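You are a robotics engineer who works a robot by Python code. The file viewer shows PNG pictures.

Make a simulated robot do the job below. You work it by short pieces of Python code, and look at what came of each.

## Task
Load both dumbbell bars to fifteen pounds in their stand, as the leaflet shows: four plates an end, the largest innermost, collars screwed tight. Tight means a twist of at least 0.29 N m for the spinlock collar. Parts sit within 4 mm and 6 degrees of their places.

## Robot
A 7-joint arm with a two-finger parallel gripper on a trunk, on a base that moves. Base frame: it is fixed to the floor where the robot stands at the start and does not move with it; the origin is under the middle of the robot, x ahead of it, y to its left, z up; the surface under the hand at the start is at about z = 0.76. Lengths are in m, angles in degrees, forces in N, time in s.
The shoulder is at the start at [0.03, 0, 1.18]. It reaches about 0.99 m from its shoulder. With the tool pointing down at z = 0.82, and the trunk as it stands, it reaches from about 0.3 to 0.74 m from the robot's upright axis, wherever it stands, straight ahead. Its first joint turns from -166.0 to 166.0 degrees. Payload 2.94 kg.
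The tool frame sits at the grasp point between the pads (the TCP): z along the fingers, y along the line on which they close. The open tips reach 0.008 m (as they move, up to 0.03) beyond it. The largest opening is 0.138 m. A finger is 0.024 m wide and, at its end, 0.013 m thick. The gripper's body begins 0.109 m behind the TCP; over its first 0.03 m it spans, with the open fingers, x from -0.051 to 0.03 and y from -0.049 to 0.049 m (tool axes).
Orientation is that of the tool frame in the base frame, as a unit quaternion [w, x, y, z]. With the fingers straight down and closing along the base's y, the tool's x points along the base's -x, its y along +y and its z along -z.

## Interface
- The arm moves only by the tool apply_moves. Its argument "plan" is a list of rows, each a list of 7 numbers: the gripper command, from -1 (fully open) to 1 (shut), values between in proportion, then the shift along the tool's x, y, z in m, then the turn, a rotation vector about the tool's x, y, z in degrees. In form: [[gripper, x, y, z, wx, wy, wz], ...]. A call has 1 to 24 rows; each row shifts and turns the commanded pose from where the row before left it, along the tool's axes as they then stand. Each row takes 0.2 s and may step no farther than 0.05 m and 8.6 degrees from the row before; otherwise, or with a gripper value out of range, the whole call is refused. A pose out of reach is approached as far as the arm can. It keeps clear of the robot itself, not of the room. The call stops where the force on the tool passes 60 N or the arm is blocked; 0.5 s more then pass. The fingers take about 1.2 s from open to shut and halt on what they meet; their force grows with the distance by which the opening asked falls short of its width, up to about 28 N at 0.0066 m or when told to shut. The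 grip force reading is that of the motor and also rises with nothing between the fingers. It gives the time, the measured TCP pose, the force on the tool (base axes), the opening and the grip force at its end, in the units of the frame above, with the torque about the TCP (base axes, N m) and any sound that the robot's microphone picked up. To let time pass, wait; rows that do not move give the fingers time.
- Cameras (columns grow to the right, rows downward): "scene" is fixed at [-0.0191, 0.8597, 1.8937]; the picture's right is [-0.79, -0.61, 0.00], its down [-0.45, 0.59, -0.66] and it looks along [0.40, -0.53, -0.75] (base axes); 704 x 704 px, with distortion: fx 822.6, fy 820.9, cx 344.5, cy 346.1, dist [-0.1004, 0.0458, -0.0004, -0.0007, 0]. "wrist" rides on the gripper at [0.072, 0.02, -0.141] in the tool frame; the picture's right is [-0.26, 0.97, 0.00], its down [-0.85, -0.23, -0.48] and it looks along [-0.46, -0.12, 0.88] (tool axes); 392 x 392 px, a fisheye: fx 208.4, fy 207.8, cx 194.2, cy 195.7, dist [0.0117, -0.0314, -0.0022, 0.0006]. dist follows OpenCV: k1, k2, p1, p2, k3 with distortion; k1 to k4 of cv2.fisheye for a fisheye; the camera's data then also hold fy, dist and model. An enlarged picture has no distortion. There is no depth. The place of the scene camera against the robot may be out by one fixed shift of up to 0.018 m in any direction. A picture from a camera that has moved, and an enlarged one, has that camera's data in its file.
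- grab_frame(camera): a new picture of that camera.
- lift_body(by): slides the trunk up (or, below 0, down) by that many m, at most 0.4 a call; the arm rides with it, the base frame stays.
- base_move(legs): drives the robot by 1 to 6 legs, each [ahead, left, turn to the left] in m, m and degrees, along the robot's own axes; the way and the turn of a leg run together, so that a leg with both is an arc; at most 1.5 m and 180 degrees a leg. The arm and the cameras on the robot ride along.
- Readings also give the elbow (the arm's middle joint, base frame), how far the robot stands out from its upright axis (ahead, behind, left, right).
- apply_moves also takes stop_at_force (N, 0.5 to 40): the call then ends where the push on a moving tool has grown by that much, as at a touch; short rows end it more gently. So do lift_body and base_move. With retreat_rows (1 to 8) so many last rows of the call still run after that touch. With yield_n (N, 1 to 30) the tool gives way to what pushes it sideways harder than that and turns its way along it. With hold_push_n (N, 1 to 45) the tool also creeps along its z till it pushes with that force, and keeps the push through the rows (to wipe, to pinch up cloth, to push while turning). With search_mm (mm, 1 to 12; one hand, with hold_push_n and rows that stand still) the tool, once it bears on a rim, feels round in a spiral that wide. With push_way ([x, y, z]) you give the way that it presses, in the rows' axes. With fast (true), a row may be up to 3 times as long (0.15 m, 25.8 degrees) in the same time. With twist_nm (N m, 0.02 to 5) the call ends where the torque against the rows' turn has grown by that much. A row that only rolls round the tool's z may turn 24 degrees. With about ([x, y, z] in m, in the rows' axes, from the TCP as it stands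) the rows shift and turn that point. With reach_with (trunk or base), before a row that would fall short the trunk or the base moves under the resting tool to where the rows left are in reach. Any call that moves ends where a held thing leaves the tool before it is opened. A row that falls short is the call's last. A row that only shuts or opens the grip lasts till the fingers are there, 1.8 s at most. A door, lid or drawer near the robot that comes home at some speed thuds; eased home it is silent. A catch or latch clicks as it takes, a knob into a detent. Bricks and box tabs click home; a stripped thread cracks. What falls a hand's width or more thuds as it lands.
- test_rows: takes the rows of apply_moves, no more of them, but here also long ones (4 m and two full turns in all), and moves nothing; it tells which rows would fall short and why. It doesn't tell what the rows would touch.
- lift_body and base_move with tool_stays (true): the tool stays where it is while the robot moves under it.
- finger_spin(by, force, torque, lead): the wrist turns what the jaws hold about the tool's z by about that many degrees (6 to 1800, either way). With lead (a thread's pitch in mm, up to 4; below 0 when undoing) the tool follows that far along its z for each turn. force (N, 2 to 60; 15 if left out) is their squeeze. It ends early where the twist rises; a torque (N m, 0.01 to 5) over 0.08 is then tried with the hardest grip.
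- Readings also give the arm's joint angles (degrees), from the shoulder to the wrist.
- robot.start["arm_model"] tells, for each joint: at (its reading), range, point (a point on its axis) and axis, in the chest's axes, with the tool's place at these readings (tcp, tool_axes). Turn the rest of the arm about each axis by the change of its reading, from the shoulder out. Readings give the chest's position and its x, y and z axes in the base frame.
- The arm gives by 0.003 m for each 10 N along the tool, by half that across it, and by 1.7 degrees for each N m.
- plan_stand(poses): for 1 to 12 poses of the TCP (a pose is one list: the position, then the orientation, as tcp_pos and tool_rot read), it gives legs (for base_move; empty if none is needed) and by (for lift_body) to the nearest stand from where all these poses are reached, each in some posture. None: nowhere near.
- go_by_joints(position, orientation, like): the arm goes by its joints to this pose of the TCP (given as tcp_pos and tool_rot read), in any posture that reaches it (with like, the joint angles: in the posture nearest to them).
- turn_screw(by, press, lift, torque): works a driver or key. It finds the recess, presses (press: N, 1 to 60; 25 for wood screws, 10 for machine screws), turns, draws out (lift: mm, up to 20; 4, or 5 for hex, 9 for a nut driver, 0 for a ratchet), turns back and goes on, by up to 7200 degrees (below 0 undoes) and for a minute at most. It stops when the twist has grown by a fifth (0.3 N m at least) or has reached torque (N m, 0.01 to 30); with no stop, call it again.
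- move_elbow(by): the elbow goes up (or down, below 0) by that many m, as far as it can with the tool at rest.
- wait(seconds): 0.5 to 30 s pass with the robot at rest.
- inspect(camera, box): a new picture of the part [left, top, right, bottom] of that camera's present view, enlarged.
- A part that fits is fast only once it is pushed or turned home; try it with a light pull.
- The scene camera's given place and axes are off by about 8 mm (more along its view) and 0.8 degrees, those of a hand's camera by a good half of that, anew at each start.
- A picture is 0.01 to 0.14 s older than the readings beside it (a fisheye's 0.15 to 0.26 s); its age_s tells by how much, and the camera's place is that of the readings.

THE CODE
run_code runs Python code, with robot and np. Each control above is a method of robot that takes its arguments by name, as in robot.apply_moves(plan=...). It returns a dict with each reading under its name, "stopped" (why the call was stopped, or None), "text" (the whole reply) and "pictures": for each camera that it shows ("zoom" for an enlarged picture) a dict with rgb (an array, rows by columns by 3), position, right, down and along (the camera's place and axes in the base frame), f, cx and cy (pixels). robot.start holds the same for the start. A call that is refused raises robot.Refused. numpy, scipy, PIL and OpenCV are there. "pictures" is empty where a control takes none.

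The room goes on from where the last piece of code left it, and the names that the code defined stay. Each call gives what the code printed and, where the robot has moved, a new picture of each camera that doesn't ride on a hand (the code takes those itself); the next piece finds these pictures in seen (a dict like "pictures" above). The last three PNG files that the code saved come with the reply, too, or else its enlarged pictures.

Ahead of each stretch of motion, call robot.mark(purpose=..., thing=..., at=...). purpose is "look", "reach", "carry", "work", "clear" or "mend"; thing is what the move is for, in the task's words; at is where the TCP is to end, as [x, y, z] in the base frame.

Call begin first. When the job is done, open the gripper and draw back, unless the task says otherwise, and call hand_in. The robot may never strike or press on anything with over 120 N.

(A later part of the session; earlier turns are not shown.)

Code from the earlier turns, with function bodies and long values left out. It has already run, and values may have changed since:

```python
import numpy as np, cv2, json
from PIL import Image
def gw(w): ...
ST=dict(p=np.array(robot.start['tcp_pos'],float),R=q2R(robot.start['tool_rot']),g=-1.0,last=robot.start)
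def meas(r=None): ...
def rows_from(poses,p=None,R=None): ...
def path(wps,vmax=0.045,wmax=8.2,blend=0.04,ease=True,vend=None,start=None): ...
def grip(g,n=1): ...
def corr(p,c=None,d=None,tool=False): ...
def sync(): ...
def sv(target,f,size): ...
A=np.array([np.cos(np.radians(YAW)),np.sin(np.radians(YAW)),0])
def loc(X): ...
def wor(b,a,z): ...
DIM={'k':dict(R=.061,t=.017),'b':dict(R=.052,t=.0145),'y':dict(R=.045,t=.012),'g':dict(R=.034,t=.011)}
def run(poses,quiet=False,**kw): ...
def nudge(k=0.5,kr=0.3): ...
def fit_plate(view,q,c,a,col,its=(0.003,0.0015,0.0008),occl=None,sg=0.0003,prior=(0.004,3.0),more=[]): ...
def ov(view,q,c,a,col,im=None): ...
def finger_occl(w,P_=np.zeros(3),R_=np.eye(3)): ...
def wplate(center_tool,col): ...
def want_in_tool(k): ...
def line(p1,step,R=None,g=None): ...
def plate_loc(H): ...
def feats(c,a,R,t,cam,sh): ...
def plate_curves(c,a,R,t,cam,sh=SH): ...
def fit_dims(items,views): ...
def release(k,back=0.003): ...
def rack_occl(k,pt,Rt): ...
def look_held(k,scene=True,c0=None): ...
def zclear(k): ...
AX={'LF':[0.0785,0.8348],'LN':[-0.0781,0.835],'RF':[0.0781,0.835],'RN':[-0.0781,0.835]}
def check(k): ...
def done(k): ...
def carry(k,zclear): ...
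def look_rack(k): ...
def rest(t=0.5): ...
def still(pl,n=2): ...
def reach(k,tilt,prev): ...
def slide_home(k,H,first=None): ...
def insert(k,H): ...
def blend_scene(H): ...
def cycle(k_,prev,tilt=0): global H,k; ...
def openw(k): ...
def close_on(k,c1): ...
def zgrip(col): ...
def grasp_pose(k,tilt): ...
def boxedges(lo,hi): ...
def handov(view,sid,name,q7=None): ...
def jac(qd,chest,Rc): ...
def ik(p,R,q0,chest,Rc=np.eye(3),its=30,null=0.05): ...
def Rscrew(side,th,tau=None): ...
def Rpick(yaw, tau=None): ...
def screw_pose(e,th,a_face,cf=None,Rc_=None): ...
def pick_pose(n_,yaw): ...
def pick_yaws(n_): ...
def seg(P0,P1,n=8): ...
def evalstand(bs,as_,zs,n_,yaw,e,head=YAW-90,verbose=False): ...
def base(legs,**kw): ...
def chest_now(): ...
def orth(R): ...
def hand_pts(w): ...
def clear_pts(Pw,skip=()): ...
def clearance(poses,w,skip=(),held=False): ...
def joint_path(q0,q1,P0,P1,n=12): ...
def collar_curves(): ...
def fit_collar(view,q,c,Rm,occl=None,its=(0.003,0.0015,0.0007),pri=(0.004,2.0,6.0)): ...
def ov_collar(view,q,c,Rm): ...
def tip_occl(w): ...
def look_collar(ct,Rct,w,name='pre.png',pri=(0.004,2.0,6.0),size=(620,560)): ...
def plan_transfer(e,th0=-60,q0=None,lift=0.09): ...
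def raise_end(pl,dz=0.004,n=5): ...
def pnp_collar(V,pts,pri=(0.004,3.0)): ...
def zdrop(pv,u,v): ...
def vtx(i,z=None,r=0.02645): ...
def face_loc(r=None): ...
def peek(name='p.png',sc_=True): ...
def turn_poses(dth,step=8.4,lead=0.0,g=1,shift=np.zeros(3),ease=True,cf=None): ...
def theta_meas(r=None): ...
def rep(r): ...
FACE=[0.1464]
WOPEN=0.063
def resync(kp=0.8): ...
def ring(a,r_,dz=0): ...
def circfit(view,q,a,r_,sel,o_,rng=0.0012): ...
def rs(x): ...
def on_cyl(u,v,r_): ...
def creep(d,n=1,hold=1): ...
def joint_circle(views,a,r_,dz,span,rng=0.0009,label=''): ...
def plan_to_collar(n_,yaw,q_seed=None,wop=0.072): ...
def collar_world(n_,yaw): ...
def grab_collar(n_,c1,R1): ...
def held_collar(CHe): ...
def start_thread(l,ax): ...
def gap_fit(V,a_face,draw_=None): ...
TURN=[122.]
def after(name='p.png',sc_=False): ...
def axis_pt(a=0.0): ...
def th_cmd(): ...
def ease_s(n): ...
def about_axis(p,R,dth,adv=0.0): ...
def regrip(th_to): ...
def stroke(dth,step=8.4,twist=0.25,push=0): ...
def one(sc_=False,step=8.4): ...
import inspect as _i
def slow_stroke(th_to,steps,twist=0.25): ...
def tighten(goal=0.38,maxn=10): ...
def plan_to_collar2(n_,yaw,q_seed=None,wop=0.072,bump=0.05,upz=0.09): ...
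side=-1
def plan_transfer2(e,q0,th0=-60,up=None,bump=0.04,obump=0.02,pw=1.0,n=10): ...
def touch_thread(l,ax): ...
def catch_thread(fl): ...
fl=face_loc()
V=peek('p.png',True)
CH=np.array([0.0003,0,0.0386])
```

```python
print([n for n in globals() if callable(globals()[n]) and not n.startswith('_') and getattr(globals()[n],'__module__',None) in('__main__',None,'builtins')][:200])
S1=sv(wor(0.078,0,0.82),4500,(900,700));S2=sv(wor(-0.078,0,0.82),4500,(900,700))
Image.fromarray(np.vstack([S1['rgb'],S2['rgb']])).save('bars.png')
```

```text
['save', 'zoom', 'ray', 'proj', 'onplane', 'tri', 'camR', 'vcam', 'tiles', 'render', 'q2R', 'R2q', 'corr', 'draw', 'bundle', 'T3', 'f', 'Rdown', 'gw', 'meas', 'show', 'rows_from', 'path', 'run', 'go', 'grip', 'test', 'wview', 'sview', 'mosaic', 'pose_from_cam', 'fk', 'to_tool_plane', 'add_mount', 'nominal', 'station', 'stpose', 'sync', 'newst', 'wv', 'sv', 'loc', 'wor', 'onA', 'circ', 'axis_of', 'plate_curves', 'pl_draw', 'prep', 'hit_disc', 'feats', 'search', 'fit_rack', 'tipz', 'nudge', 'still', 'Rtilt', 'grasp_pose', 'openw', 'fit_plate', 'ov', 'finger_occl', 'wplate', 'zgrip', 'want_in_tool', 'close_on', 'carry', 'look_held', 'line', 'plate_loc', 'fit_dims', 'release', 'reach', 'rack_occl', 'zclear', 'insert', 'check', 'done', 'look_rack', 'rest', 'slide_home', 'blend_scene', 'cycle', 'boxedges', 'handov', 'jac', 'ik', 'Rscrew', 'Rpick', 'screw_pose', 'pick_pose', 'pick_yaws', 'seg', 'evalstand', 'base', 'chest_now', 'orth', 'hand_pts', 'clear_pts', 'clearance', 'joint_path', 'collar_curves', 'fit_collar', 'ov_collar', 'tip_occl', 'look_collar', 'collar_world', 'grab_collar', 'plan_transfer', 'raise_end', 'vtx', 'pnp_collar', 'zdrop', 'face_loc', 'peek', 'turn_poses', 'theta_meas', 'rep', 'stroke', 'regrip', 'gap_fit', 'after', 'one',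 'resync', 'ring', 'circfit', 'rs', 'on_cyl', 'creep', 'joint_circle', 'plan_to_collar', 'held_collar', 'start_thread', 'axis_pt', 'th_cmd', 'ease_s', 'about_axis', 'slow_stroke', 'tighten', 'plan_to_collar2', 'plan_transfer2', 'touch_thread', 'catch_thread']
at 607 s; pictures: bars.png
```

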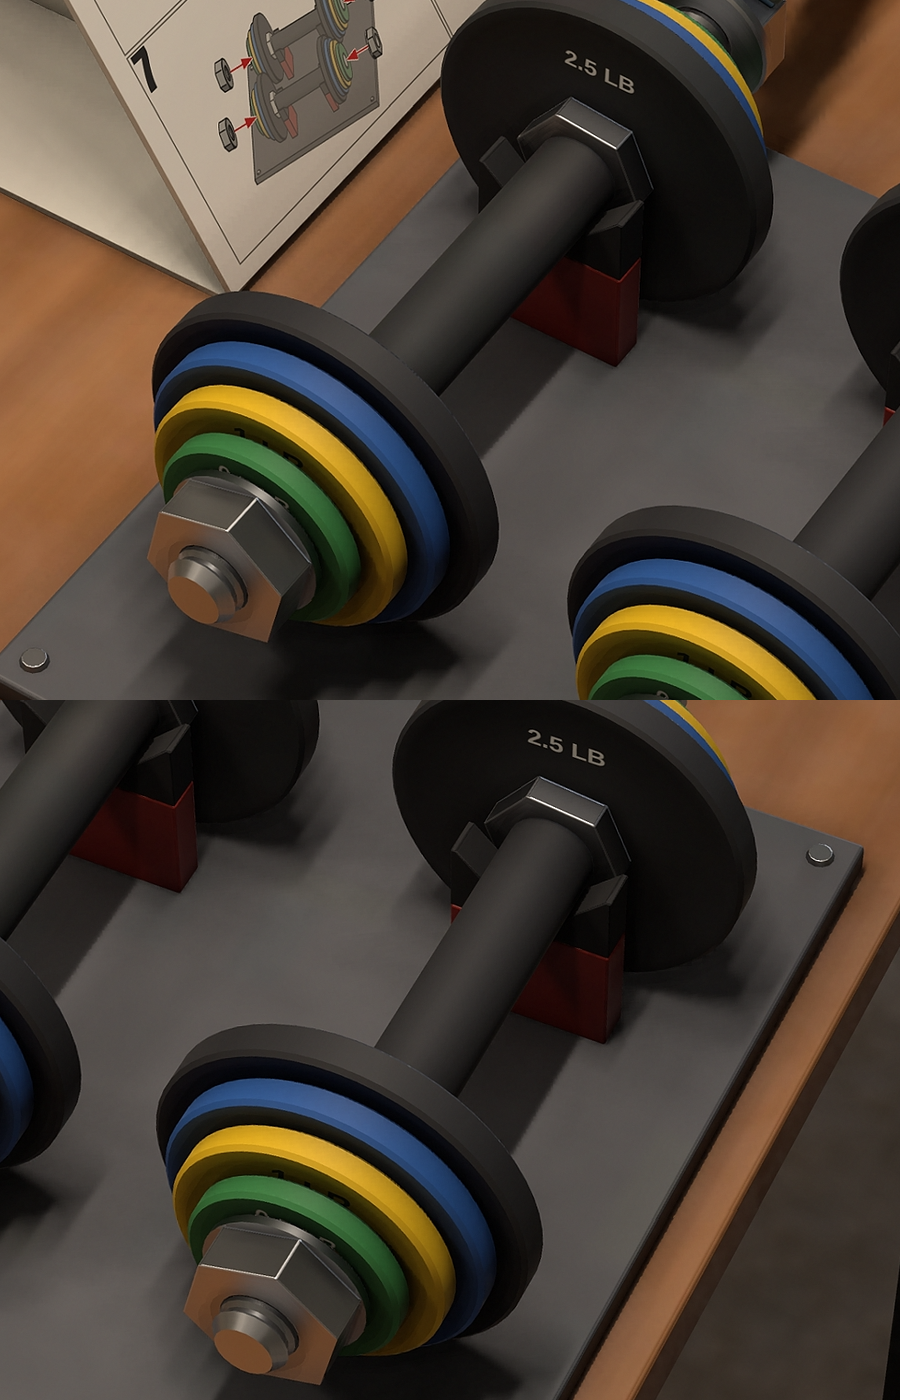

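```python
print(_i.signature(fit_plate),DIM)
def scene_plate(e_,col,a):
    sd=1 if e_[0]=='L' else -1;c0=wor(AX[e_][0],sd*a,0.8344)
    V=sv(c0,4500,(560,560));q=corr(V)
    c2,a2,fr,nn=fit_plate(V,q,c0,A,col,its=(.003,.0015,.0008),prior=(.003,0.5))
    o=q['position'];c3=o+(c2-o)*(0.8344-o[2])/(c2[2]-o[2])
    return np.round(loc(c3)*1000,1),round(fr,2),nn,ov(V,q,c2,a2,col)
ims=[]
for e_,col,a in(('LF','g',.1168),('LF','y',.1066),('RF','k',.083),('LN','g',.1168),('LN','y',.1066),('RN','k',.083)):
    try:
        l_,fr,nn,im=scene_plate(e_,col,a);print(e_,col,l_,fr,nn);ims.append(np.array(im))
    except Exception as ex: print(e_,col,ex)
Image.fromarray(np.vstack([np.hstack(ims[:3]),np.hstack(ims[3:6])])).save('bars.png') if len(ims)==6 else None
```

```text
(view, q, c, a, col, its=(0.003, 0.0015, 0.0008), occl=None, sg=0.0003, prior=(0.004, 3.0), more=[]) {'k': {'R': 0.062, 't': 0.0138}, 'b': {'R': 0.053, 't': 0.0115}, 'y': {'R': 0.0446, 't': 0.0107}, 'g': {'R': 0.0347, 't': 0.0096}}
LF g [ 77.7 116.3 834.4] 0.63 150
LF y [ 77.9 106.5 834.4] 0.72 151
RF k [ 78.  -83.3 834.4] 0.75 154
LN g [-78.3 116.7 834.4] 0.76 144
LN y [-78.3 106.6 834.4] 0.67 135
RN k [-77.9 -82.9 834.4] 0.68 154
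at 607 s; pictures: bars.png
```

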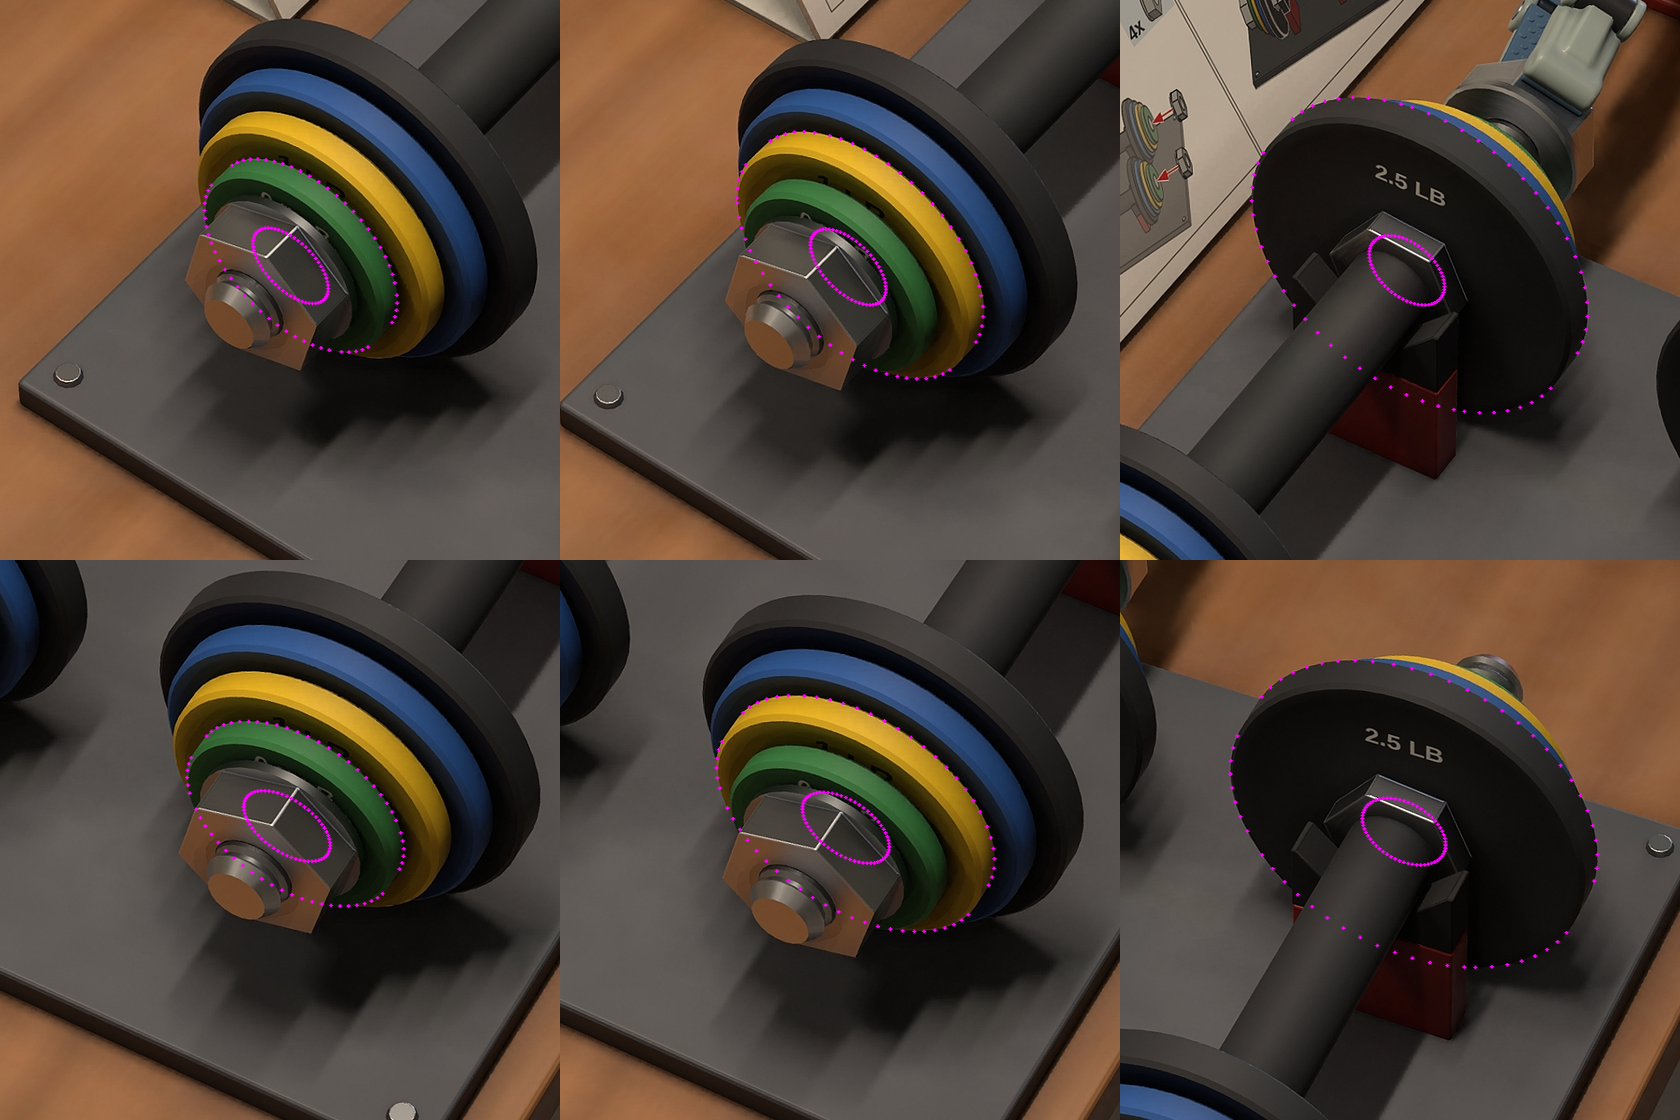

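```python
CH=np.array([0.0003,0,0.0401])
def safe_one(lim=12):
    g=one();F=np.array(ST['last']['contact_force'])
    assert np.linalg.norm(F)<lim,'side load'
    return g
for i in range(3): safe_one()
print(FACE,TURN)
```

```text
t 612.9  loc [  72.9 -184.5  839.3] err [ 0.9 -1.6 -0.2] [ 0.06  0.43 -0.16] F [0.7 0.1 0.6] T [0.03 0.01 0.  ] w 0.0462 ff 27.9 q [34.2, 91.9, 35.0, 78.8, 47.9, 60.6, -29.8]
   theta -57.9 face [  79.3 -145.1  835.4] twist -0.014
t 616.3  loc [  83.2 -180.8  839. ] err [-1.1  1.2  0.2] [-0.02  0.08  0.03] F [-0.4  2.9  4.2] T [ 0.05 -0.02 -0.1 ] w 0.0462 ff 27.5 q [13.2, 96.2, 15.1, 46.7, 55.0, 92.1, 100.5]
   theta 61.3 face [  76.7 -141.4  835.4] twist 0.052
   gap 20.1 tracked 19.9 axis [ 78.5 836.3] green face 122.8 in tool [ 1.8  0.  38.3] inl 0.82
t 622.3  loc [  73.5 -181.1  837.7] err [ 1.4 -0.1 -1.7] [-0.07  0.07  0.32] F [1.2 1.5 3.2] T [ 0.07 -0.08 -0.02] w 0.0462 ff 27.3 q [34.3, 92.4, 35.7, 78.5, 46.9, 60.3, -29.9]
   theta -58.6 face [  79.5 -141.6  833.8] twist 0.051
t 625.8  loc [  82.4 -179.   839.1] err [-0.6  0.3 -0. ] [-0.05 -0.42  0.02] F [ 5.3  3.8 -3.5] T [ 0.22 -0.09  0.02] w 0.0462 ff 27.1 q [13.3, 95.8, 15.6, 47.6, 54.7, 91.5, 100.0]
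   theta 61.0 face [  76.  -139.6  835.6] twist 0.045
   gap 18.4 tracked 17.9 axis [ 78.1 836.7] green face 123.5 in tool [ 1.9  0.1 37.3] inl 0.85
t 631.9  loc [  72.5 -180.   840.5] err [ 0.5 -1.   1.1] [-0.32 -0.27  0.06] F [-0.7 -0.1 -0.6] T [ 0.03 -0.01  0.03] w 0.0462 ff 27.8 q [34.8, 92.5, 36.4, 79.2, 46.5, 59.4, -30.4]
   theta -59.3 face [  78.8 -140.6  836.5] twist 0.019
t 635.3  loc [  84.1 -177.5  839.2] err [-1.1  0.2  0.9] [ 0.07 -0.13  0.08] F [ 3.9 -1.5  5.5] T [ 0.15 -0.02  0.05] w 0.0462 ff 27.9 q [13.1, 96.4, 16.0, 46.5, 54.5, 91.8, 101.0]
   theta 61.6 face [  77.6 -138.1  835.8] twist 0.043
   gap 16.3 tracked 16.0 axis [ 78.5 836.1] green face 123.4 in tool [ 1.   0.1 38.1] inl 0.84
[np.float64(0.1376371936641556)] [np.float64(720.7564158834396)]
at 635 s; pictures: scene, p.png
```

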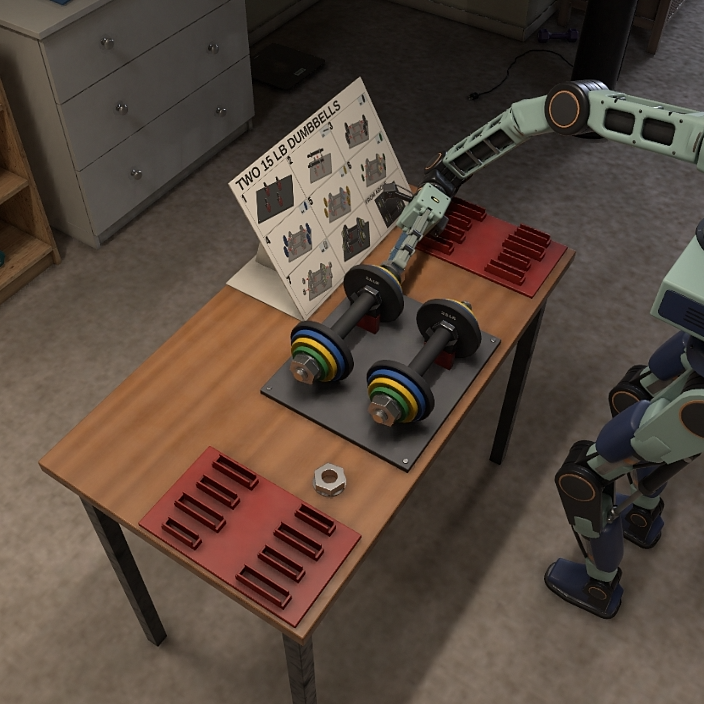

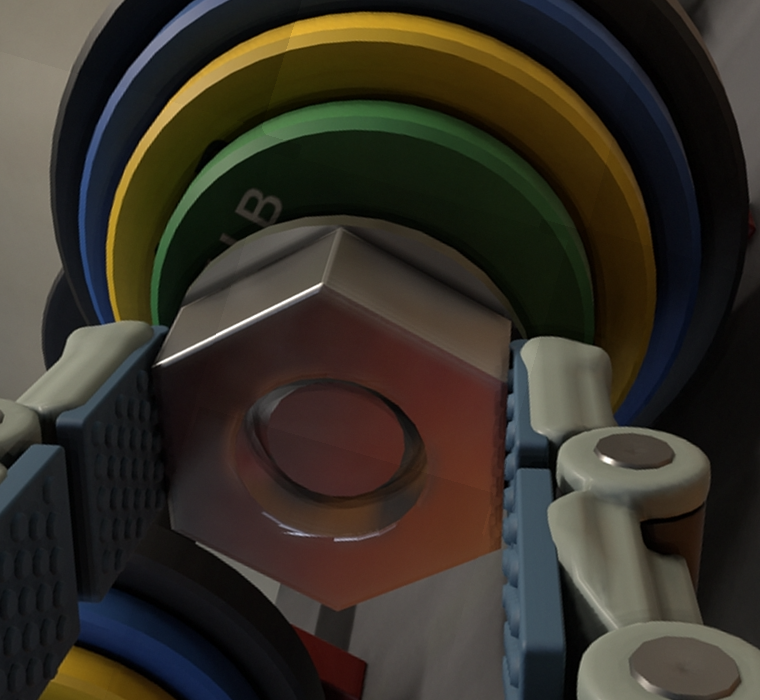

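```python
for i in range(4): safe_one()
print(FACE,TURN,ST['last']['elbow'])
```

```text
t 640.9  loc [  71.7 -177.   839.5] err [-0.3  0.1  0. ] [ 0.14 -0.16 -0.17] F [ 1.4 -0.4  3.8] T [ 0.08 -0.07 -0.19] w 0.0462 ff 27.3 q [34.8, 92.8, 36.8, 79.2, 46.3, 59.0, -29.7]
   theta -58.6 face [  78.1 -137.6  835.8] twist 0.036
t 644.7  loc [  83.1 -175.5  838.6] err [-1.5 -0.6 -1. ] [-0.01  0.1  -0.06] F [2.7 1.3 2.1] T [ 0.09 -0.08  0.03] w 0.0462 ff 27.5 q [13.2, 95.9, 16.2, 47.6, 54.4, 91.0, 100.8]
   theta 61.7 face [  76.7 -136.   835.1] twist 0.081
   gap 14.3 tracked 14.0 axis [ 78.1 835.7] green face 124.0 in tool [ 1.4  0.1 37.4] inl 0.75
t 649.7  loc [  72.  -175.9  839.2] err [-0.  -0.8 -0.3] [-0.14 -0.25 -0.25] F [3.6 0.9 2.6] T [-0.05  0.   -0.14] w 0.0462 ff 28.1 q [34.2, 92.9, 36.1, 78.8, 47.1, 59.3, -30.2]
   theta -58.5 face [  78.5 -136.5  835.3] twist -0.034
t 653.3  loc [  84.9 -172.9  839.6] err [ 0.3  1.  -0. ] [ 0.02 -0.13  0.04] F [3.5 1.2 2.9] T [0.06 0.01 0.01] w 0.0462 ff 27.2 q [12.7, 96.9, 15.9, 46.1, 54.7, 91.5, 101.1]
   theta 61.5 face [  78.3 -133.5  836.1] twist 0.001
   gap 12.4 tracked 12.1 axis [ 79.6 836.7] green face 122.8 in tool [ 1.2  0.1 38. ] inl 0.8
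t 658.7  loc [  71.2 -173.8  839.1] err [-0.9 -0.7 -0.3] [ 0.26 -0.09 -0.03] F [ 3.  -0.9  4.1] T [ 0.12 -0.04  0.08] w 0.0462 ff 27.6 q [34.2, 93.4, 36.7, 78.5, 46.5, 59.2, -29.8]
   theta -58.6 face [  77.5 -134.4  835.4] twist 0.001
t 662.2  loc [  83.8 -170.6  838.8] err [-0.8  0.8 -1.4] [-0.09  0.24  0.22] F [-2.2  3.2 -1.8] T [ 0.05 -0.06  0.02] w 0.0462 ff 27.7 q [12.7, 96.6, 16.2, 46.8, 54.5, 90.9, 101.1]
   theta 61.8 face [  77.2 -131.2  835.2] twist 0.059
   gap 10.0 tracked 10.1 axis [ 78.5 836. ] green face 123.0 in tool [ 1.4  0.  38. ] inl 0.76
t 667.7  loc [  73.2 -171.8  839.8] err [ 1.2 -0.6  0.3] [-0.12 -0.08 -0.01] F [2.9 0.5 2.5] T [-0.01  0.01 -0.04] w 0.0462 ff 27.3 q [33.5, 92.9, 35.8, 78.6, 47.7, 59.4, -30.1]
   theta -58.3 face [  79.5 -132.3  835.8] twist -0.038
t 671.3  loc [  83.8 -170.1  837.9] err [-0.7 -0.4 -0.8] [-0.02  0.33  0.24] F [-5.3  0.2  5.2] T [ 0.04 -0.02 -0.03] w 0.0462 ff 27.6 q [12.2, 97.3, 15.8, 45.5, 54.9, 91.7, 101.5]
   theta 61.9 face [  77.1 -130.7  834.4] twist 0.076
   gap 8.5 tracked 8.1 axis [ 78.9 835.7] green face 123.9 in tool [ 2.2  0.1 38.1] inl 0.75
[np.float64(0.12974698315951907)] [np.float64(1201.664609689462)] [0.4147, -0.3646, 1.1148]
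at 671 s; pictures: scene, p.png
```

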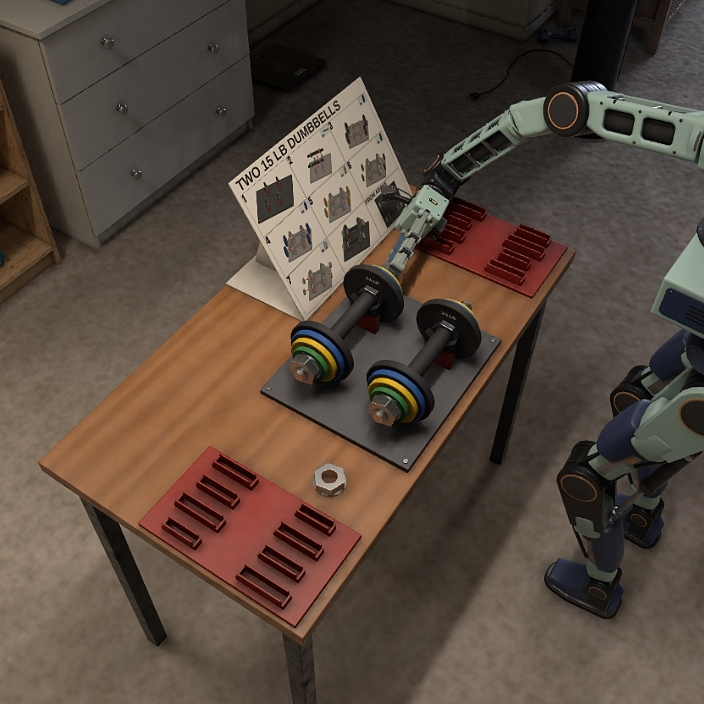

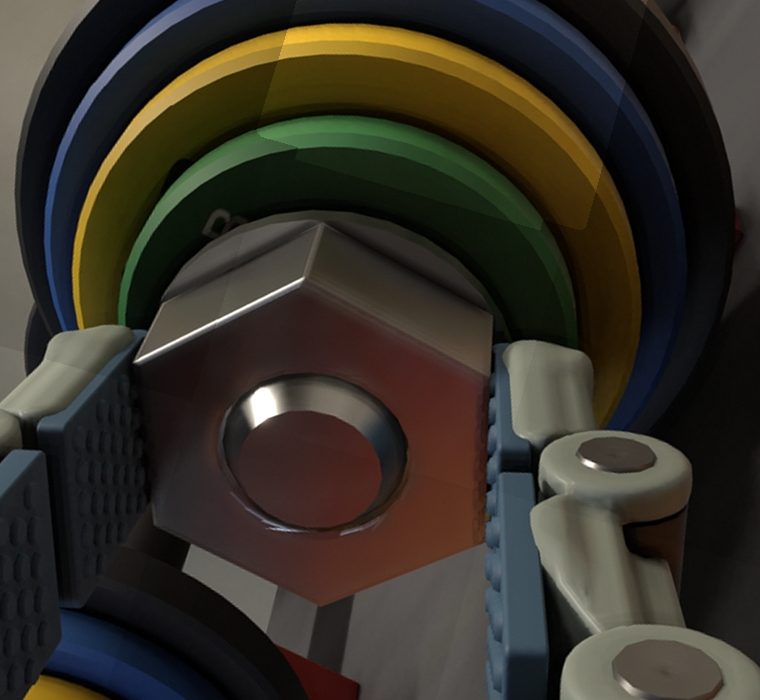

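```python
for i in range(2): safe_one()
regrip(round(theta_meas()-120,1))
r=slow_stroke(61.5,(8.4,5.0))
V=peek('p.png',True);gap_fit(V,FACE[0]);print(FACE,TURN)
```

```text
t 677.2  loc [  73.9 -171.2  838.7] err [ 1.8 -2.  -0.8] [0.05 0.07 0.19] F [ 1.9 -0.6  2.6] T [-0.   -0.01 -0.06] w 0.0462 ff 27.7 q [33.6, 93.4, 36.4, 78.1, 46.9, 59.3, -29.5]
   theta -58.0 face [  80.  -131.8  834.8] twist -0.013
t 680.7  loc [  82.8 -168.6  838.4] err [-0.8 -0.2 -0.2] [-0.03  0.08  0.  ] F [ 1.4 -1.5  1.8] T [ 0.17 -0.01  0.  ] w 0.0462 ff 27.6 q [12.6, 96.7, 16.2, 47.1, 54.7, 90.7, 100.6]
   theta 61.5 face [  76.3 -129.2  834.9] twist 0.019
   gap 8.0 tracked 6.2 axis [ 78.8 836.1] green face 123.3 in tool [ 2.8  0.1 37.5] inl 0.87
t 686.0  loc [  71.7 -168.5  839.2] err [-0.3 -1.1 -0.2] [-0.07 -0.2   0.06] F [ 0.4 -0.4  2. ] T [ 0.01 -0.09  0.01] w 0.0462 ff 27.6 q [33.1, 92.9, 35.7, 78.7, 48.1, 59.3, -30.9]
   theta -58.7 face [  78.  -129.1  835.3] twist 0.077
t 689.5  loc [  85.1 -166.7  838.5] err [ 0.5 -0.6 -1. ] [ 0.11 -0.09  0.15] F [ 5.5  0.1 -1.1] T [ 0.21 -0.03  0.06] w 0.0462 ff 28.3 q [12.0, 96.8, 15.7, 46.4, 55.4, 91.1, 100.8]
   theta 61.6 face [  78.5 -127.3  835.1] twist 0.009
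   gap 7.6 tracked 4.4 axis [ 79.4 835.7] green face 123.8 in tool [ 0.5  0.1 35.6] inl 0.84
t 695.5  loc [  71.8 -166.5  839.5] err [-0.3 -0.6  0. ] [-0.17  0.23  0.08] F [-0.7 -0.1 -0.2] T [ 0.01  0.02 -0.03] w 0.0462 ff 27.6 q [33.4, 93.0, 36.3, 79.0, 47.6, 58.5, -30.3]
   theta -58.2 face [  78.  -127.1  835.5] twist -0.015
t 700.0  loc [  83.9 -164.1  840.2] err [-1.   0.3  1. ] [-0.02  0.04  0.27] F [ 2.3 -1.7  3.4] T [ 0.02 -0.05  0.02] w 0.0462 ff 28.2 q [12.0, 97.0, 16.2, 46.2, 54.9, 90.8, 100.9]
   theta 61.4 face [  77.2 -124.7  836.7] twist 0.066
   gap 3.4 tracked 2.9 axis [ 78.5 837. ] green face 123.2 in tool [ 1.2  0.1 38.1] inl 0.8
[np.float64(0.12452251372671361)] [np.float64(1561.0360746651315)]
at 700 s; pictures: scene, p.png
```

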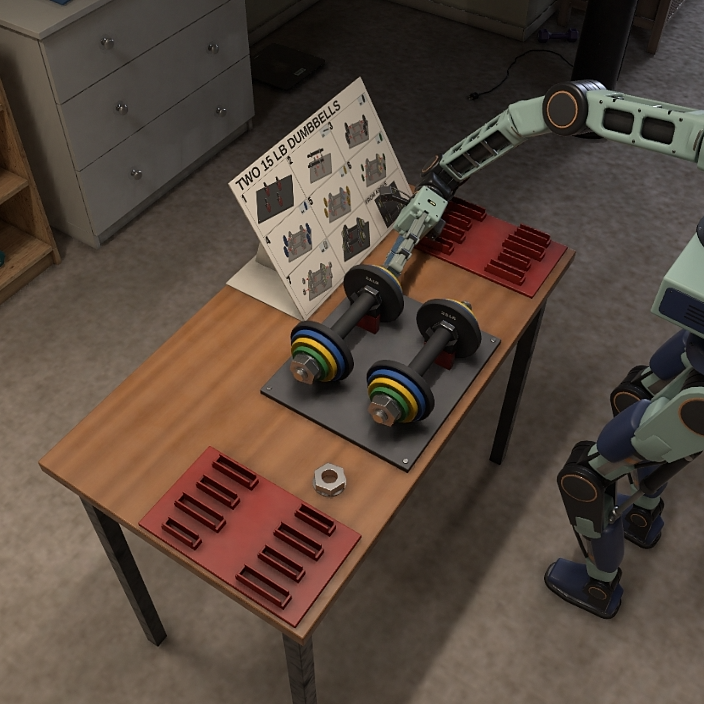

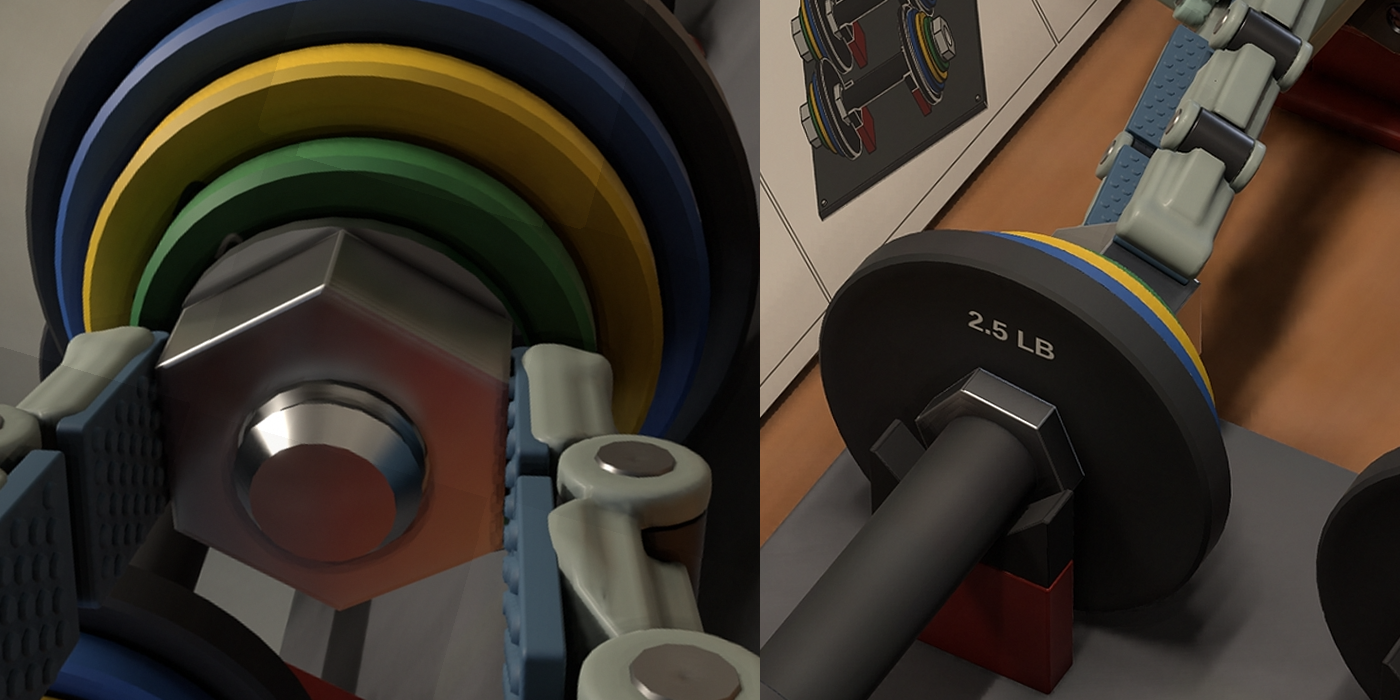

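```python
regrip(round(theta_meas()-120,1))
r=slow_stroke(61.5,(4.0,2.8))
print(FACE,TURN)
if r['stopped']:
    tw=tighten();print('twist',tw)
V=peek('p.png',True);gap_fit(V,FACE[0])
```

```text
t 706.0  loc [  71.8 -163.3  840.4] err [-0.2  0.6  1. ] [ 0.04 -0.12 -0.14] F [ 1.  -0.8  3.6] T [ 0.09 -0.05  0.24] w 0.0462 ff 27.7 q [33.8, 93.7, 37.2, 79.1, 47.0, 58.0, -30.6]
   theta -58.7 face [  78.2 -123.9  836.6] twist 0.019
t 710.6 STOP loc [  79.  -163.7  843.2] err [-0.6 -1.5 -0. ] [ 0.16 -1.59 -0.14] F [ 0.4 -0.6  1.5] T [0.16 0.34 0.04] w 0.0462 ff 27.7 q [20.0, 87.5, 23.4, 68.6, 51.8, 71.6, 40.4]
   > stopped in row 20: the torque grew by the amount asked; the commanded pose is now the measured one
   theta 6.9 face [  78.2 -124.3  836. ] twist -0.341
clock: 710.6
tcp_pos: [0.593, -0.0881, 0.8432]
tool_rot: [-0.496, 0.553, 0.536, 0.4]
contact_force: [0.4, -0.6, 1.5]
ft_torque: [0.14, 0.35, 0.04]
grip_width: 0.0462
finger_force: 27.7
joint angles: [20.0, 87.5, 23.4, 68.6, 51.8, 71.6, 40.4]
elbow: [0.411, -0.4108, 1.1755]
joints allow a turn about the tool's z of: [140.0, -250.0]
trunk travel left (down, up): [-0.411, 0.043]
robot x, y, heading: [0.0405, -0.2985, -0.2]
stands out: [0.63, 0.283, 0.283, 0.283]
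chest position: [0.0397, -0.2982, 1.1903]
chest axes: [[1.0, -0.0041, 0.0], [0.0041, 1.0, 0.0], [0.0, 0.0, 1.0]]
stopped in row 20: the torque grew by the amount asked; the commanded pose is now the measured one
[np.float64(0.12342906126040559)] [np.float64(1626.6432226436123)]
t 711.2 cmd 7.9 theta 6.94 twist 0.012 F [0.5, 0.4, 1.0] T [0.07, -0.01, 0.31] w 0.0462  []
t 711.6 cmd 8.9 theta 6.96 twist 0.601 F [-3.2, 0.0, 0.3] T [-0.02, -0.58, -0.19] w 0.0462  []
twist 0.601026361844844
   gap 0.9 tracked 1.8 axis [ 78.2 836.9] green face 124.6 in tool [ 1.1 -0.2 38.6] inl 0.85
at 712 s; pictures: scene, p.png
```

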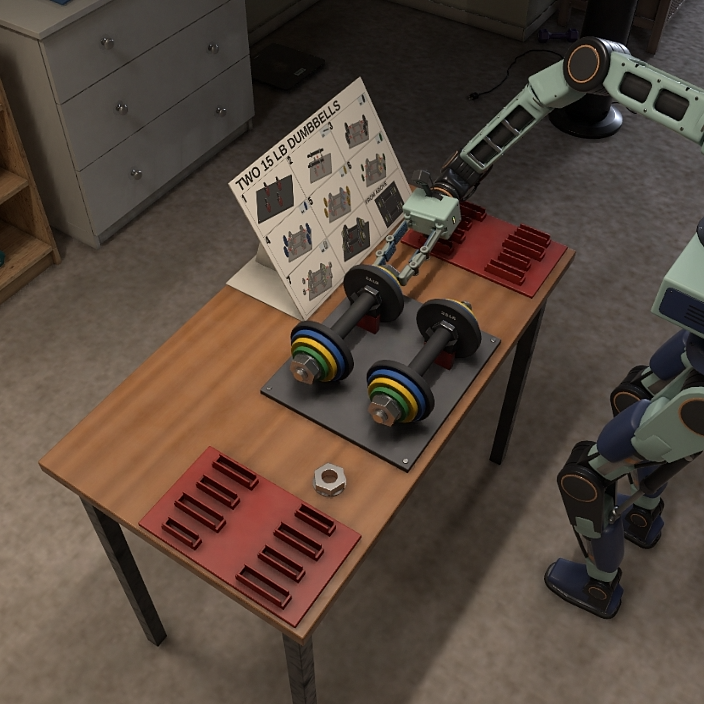

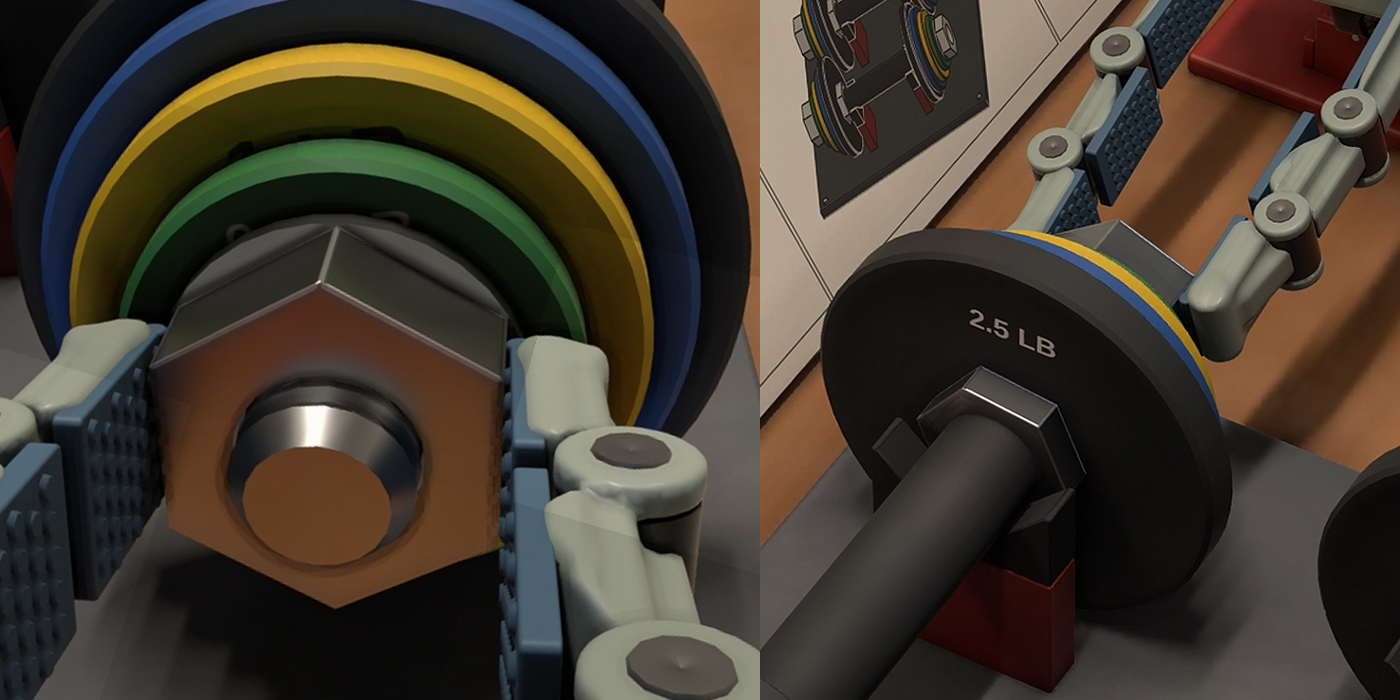

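```python
yawB=13.9
for w_ in(0.072,0.064,0.046): print(w_,clearance([pick_pose('B',yawB)],w_,skip=('B',)))
def plan_B(yaw,q_seed,wop=0.066):
    ch,Rc=chest_now();qn=ST['last']['joint angles'];g=gw(wop)
    pp=pick_pose('B',yaw);p0,R0=ST['p'],ST['R']
    out=(p0+side*A*0.024+[0,0,0.010],R0);out2=(p0+side*A*0.03+[0,0,0.075],R0)
    qa,er=ik(*out2,qn,ch,Rc,its=20,null=0.0)
    up=(pp[0]+[0,0,0.10],pp[1])
    qb,er2=ik(*up,q_seed,ch,Rc,its=40,null=0.0);print(np.round(qa),np.round(qb),er,er2)
    n=12;jp=joint_path(qa,qb,out2,up,n=n);wps=[(out[0],R0,ST['g']),(out2[0],R0,g)]
    for i,(p,R) in enumerate(jp):
        s=(i+1)/n;u=s**1.15;p=out2[0]*(1-u)+up[0]*u
        p[2]+=0.085*np.sin(np.pi*s)**0.7 if i<n-1 else 0
        wps.append((p,R,g))
    wps.append((pp[0]+[0,0,0.028],pp[1],g))
    pl=path(wps,vmax=0.045,blend=0.02)
    return [(p0+side*A*0.009+[0,0,0.002],R0,ST['g'])]+pl,pp
g0=ST['g'];ST['g']=gw(WOPEN)
plB,ppB=plan_B(yawB,[-60,70,-5,50,5,50,50])
ch,Rc=chest_now();q=ST['last']['joint angles']
for i,(p,R,g) in enumerate(plB):
    q,er=ik(p,R,q,ch,Rc,null=0.0);print(i,np.round(loc(p)*1000),np.round(R[:,2],2),np.round(q),clearance([(p,R)],0.066,skip=('B',)))
sub=plB[1::2]+[plB[-1],(ppB[0],ppB[1],plB[-1][2])]
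print(robot.test_rows(plan=rows_from(sub))['text'])
ST['g']=g0
```

```text
0.072 {'table': (0.008, 0), 'stand': (0.034, 0), 'rack': (0.008, 0), 'bells': (0.039, 0)}
0.064 {'table': (0.007, 0), 'stand': (0.038, 0), 'rack': (0.009, 0), 'bells': (0.043, 0)}
0.046 {'table': (0.006, 0), 'stand': (0.046, 0), 'rack': (0.017, 0), 'bells': (0.051, 0)}
[24. 77. 23. 76. 52. 74. 45.] [-67.  69.  -9.  48.  -0.  57.  50.] 9.117613379094907e-07 1.7328144221527662e-06
0 [  79. -173.  845.] [-0.1   0.98 -0.19] [20. 87. 23. 68. 51. 73. 43.] {'table': (0.055, 0), 'stand': (0.05, 0), 'rack': (0.033, 0), 'bells': (0.02, 0)}
1 [  79. -183.  854.] [-0.1   0.98 -0.19] [21. 86. 22. 69. 51. 74. 43.] {'stand': (0.059, 0), 'rack': (0.04, 0), 'bells': (0.019, 0)}
2 [  79. -192.  895.] [-0.1   0.98 -0.19] [23. 80. 23. 74. 52. 74. 44.] {'bells': (0.038, 0)}
3 [  77. -185.  929.] [-0.14  0.96 -0.23] [22. 75. 23. 76. 50. 74. 46.] {'bells': (0.054, 0)}
4 [  71. -166.  950.] [-0.23  0.92 -0.31] [18. 70. 22. 76. 46. 75. 49.] {'bells': (0.054, 0)}
5 [  64. -144.  964.] [-0.31  0.86 -0.4 ] [13. 66. 21. 75. 43. 75. 52.] {'bells': (0.047, 0)}
6 [  56. -121.  974.] [-0.38  0.79 -0.48] [ 8. 64. 20. 74. 39. 75. 54.] {'bells': (0.049, 0)}
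7 [ 49. -96. 982.] [-0.43  0.71 -0.56] [ 3. 61. 20. 72. 35. 76. 56.] {'bells': (0.057, 0)}
8 [ 41. -71. 988.] [-0.47  0.62 -0.63] [-2. 60. 19. 70. 31. 76. 57.] {}
9 [ 33. -45. 992.] [-0.48  0.53 -0.7 ] [-7. 59. 18. 68. 27. 76. 58.] {}
10 [ 25. -19. 994.] [-0.48  0.43 -0.76] [-13.  58.  17.  66.  22.  76.  59.] {}
11 [ 16.   8. 994.] [-0.46  0.34 -0.82] [-18.  57.  16.  63.  18.  76.  60.] {}
12 [  8.  36. 991.] [-0.42  0.26 -0.87] [-24.  57.  15.  61.  14.  76.  60.] {}
13 [ -1.  64. 987.] [-0.37  0.18 -0.91] [-29.  58.  14.  59.  10.  75.  60.] {}
14 [-10.  92. 981.] [-0.3   0.12 -0.95] [-35.  59.  13.  57.   6.  74.  60.] {}
15 [-19. 120. 973.] [-0.22  0.07 -0.97] [-40.  60.  12.  55.   2.  72.  59.] {'bells': (0.053, 0)}
16 [-28. 149. 962.] [-0.14  0.04 -0.99] [-45.  61.  11.  53.  -2.  70.  59.] {'bells': (0.044, 0)}
17 [-37. 178. 949.] [-0.04  0.02 -1.  ] [-50.  62.  10.  51.  -6.  68.  58.] {'bells': (0.048, 0)}
18 [-46. 208. 934.] [ 0.05  0.01 -1.  ] [-54.  64.   8.  50. -10.  64.  57.] {'bells': (0.055, 0)}
19 [-55. 238. 911.] [ 0.14  0.03 -0.99] [-59.  67.   7.  49. -14.  60.  57.] {'bells': (0.053, 0)}
20 [-60. 253. 877.] [ 0.19  0.05 -0.98] [-61.  71.   6.  47. -16.  56.  57.] {'bells': (0.055, 0)}
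21 [-60. 253. 842.] [ 0.19  0.05 -0.98] [-61.  75.   5.  45. -16.  54.  57.] {'table': (0.051, 0), 'stand': (0.054, 0), 'rack': (0.035, 0), 'bells': (0.043, 0)}
22 [-60. 253. 826.] [ 0.19  0.05 -0.98] [-62.  77.   5.  44. -17.  53.  58.] {'table': (0.035, 0), 'stand': (0.044, 0), 'rack': (0.025, 0), 'bells': (0.043, 0)}
every row is in reach
at 712 s; pictures: scene
```

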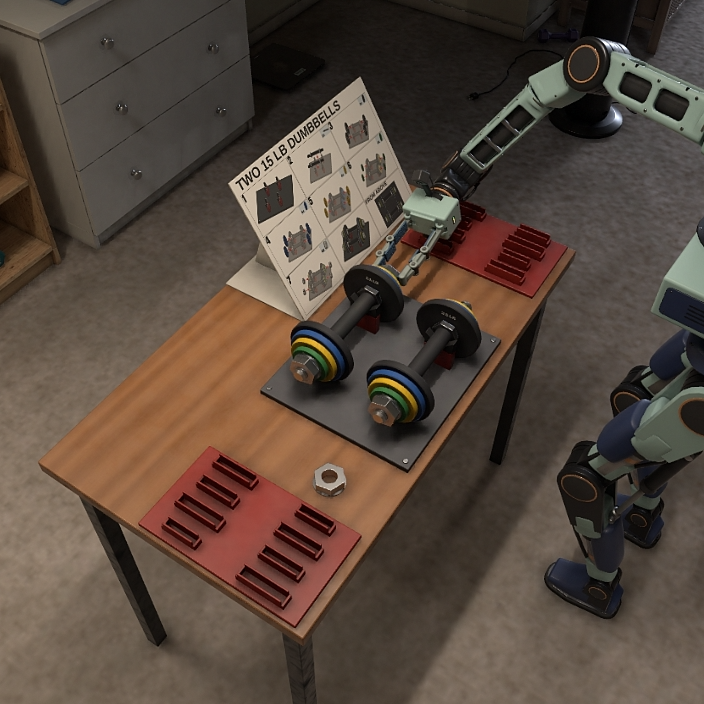

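```python
robot.mark(purpose='clear',thing='spinlock collar',at=(ST['p']+side*A*0.03+[0,0,0.075]).tolist())
r=grip(gw(WOPEN));nudge(0.5,0.5)
plB,ppB=plan_B(yawB,[-60,70,-5,50,5,50,50])
robot.mark(purpose='reach',thing='spinlock collar',at=ppB[0].tolist())
pl=still(plB)
r=run(pl[:2]+pl[2:]) if len(pl)<=24 else run(pl)
pt,Rt=meas();cw,Rw=collar_world('B',yawB)
c1,R1,fr,V=look_collar(Rt.T@(cw-pt),Rt.T@Rw,0.066,pri=(0.004,0.5,4))
```

```text
t 712.4  loc [  78.9 -161.7  843. ] err [-0.3  2.  -0.2] [-0.35 -0.77  0.09] F [ 1.  -0.3  0.2] T [ 0.    0.01 -0.02] w 0.0634 ff 0.1 q [19.6, 87.4, 23.1, 68.2, 51.7, 71.8, 41.9]
   > mean force: [-0.64, -0.05, -0.01]
[24. 77. 23. 77. 52. 74. 45.] [-67.  69.  -9.  48.  -0.  57.  50.] 9.287617807768322e-07 1.7022088569372787e-06
t 715.5  loc [  7.6  35.6 990.3] err [ 0.1 -0.9 -1.1] [-0.19 -0.52  0.11] F [ 0.4  0.1 -0.2] T [-0.02  0.01 -0.03] w 0.066 ff 0.1 q [-23.6, 56.3, 15.7, 61.9, 13.5, 75.6, 60.2]
t 717.9  loc [-58.4 250.8 824.3] err [ 1.8 -2.7 -1.8] [-0.18 -0.34  0.16] F [-0.5 -0.2  0.2] T [-0.   -0.02 -0.03] w 0.066 ff 0.0 q [-61.8, 75.1, 4.6, 45.8, -16.5, 52.9, 57.7]
   > mean force: [0.28, -0.18, -0.31]
collar in tool [ 7.7  3.2 63.5] -> [ 5.8  0.8 65.2] rot [-0.6  0.3  0.4] 0.9 143 loc [-51.8 252.6 759.4]
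at 718 s; pictures: scene, pre.png
```

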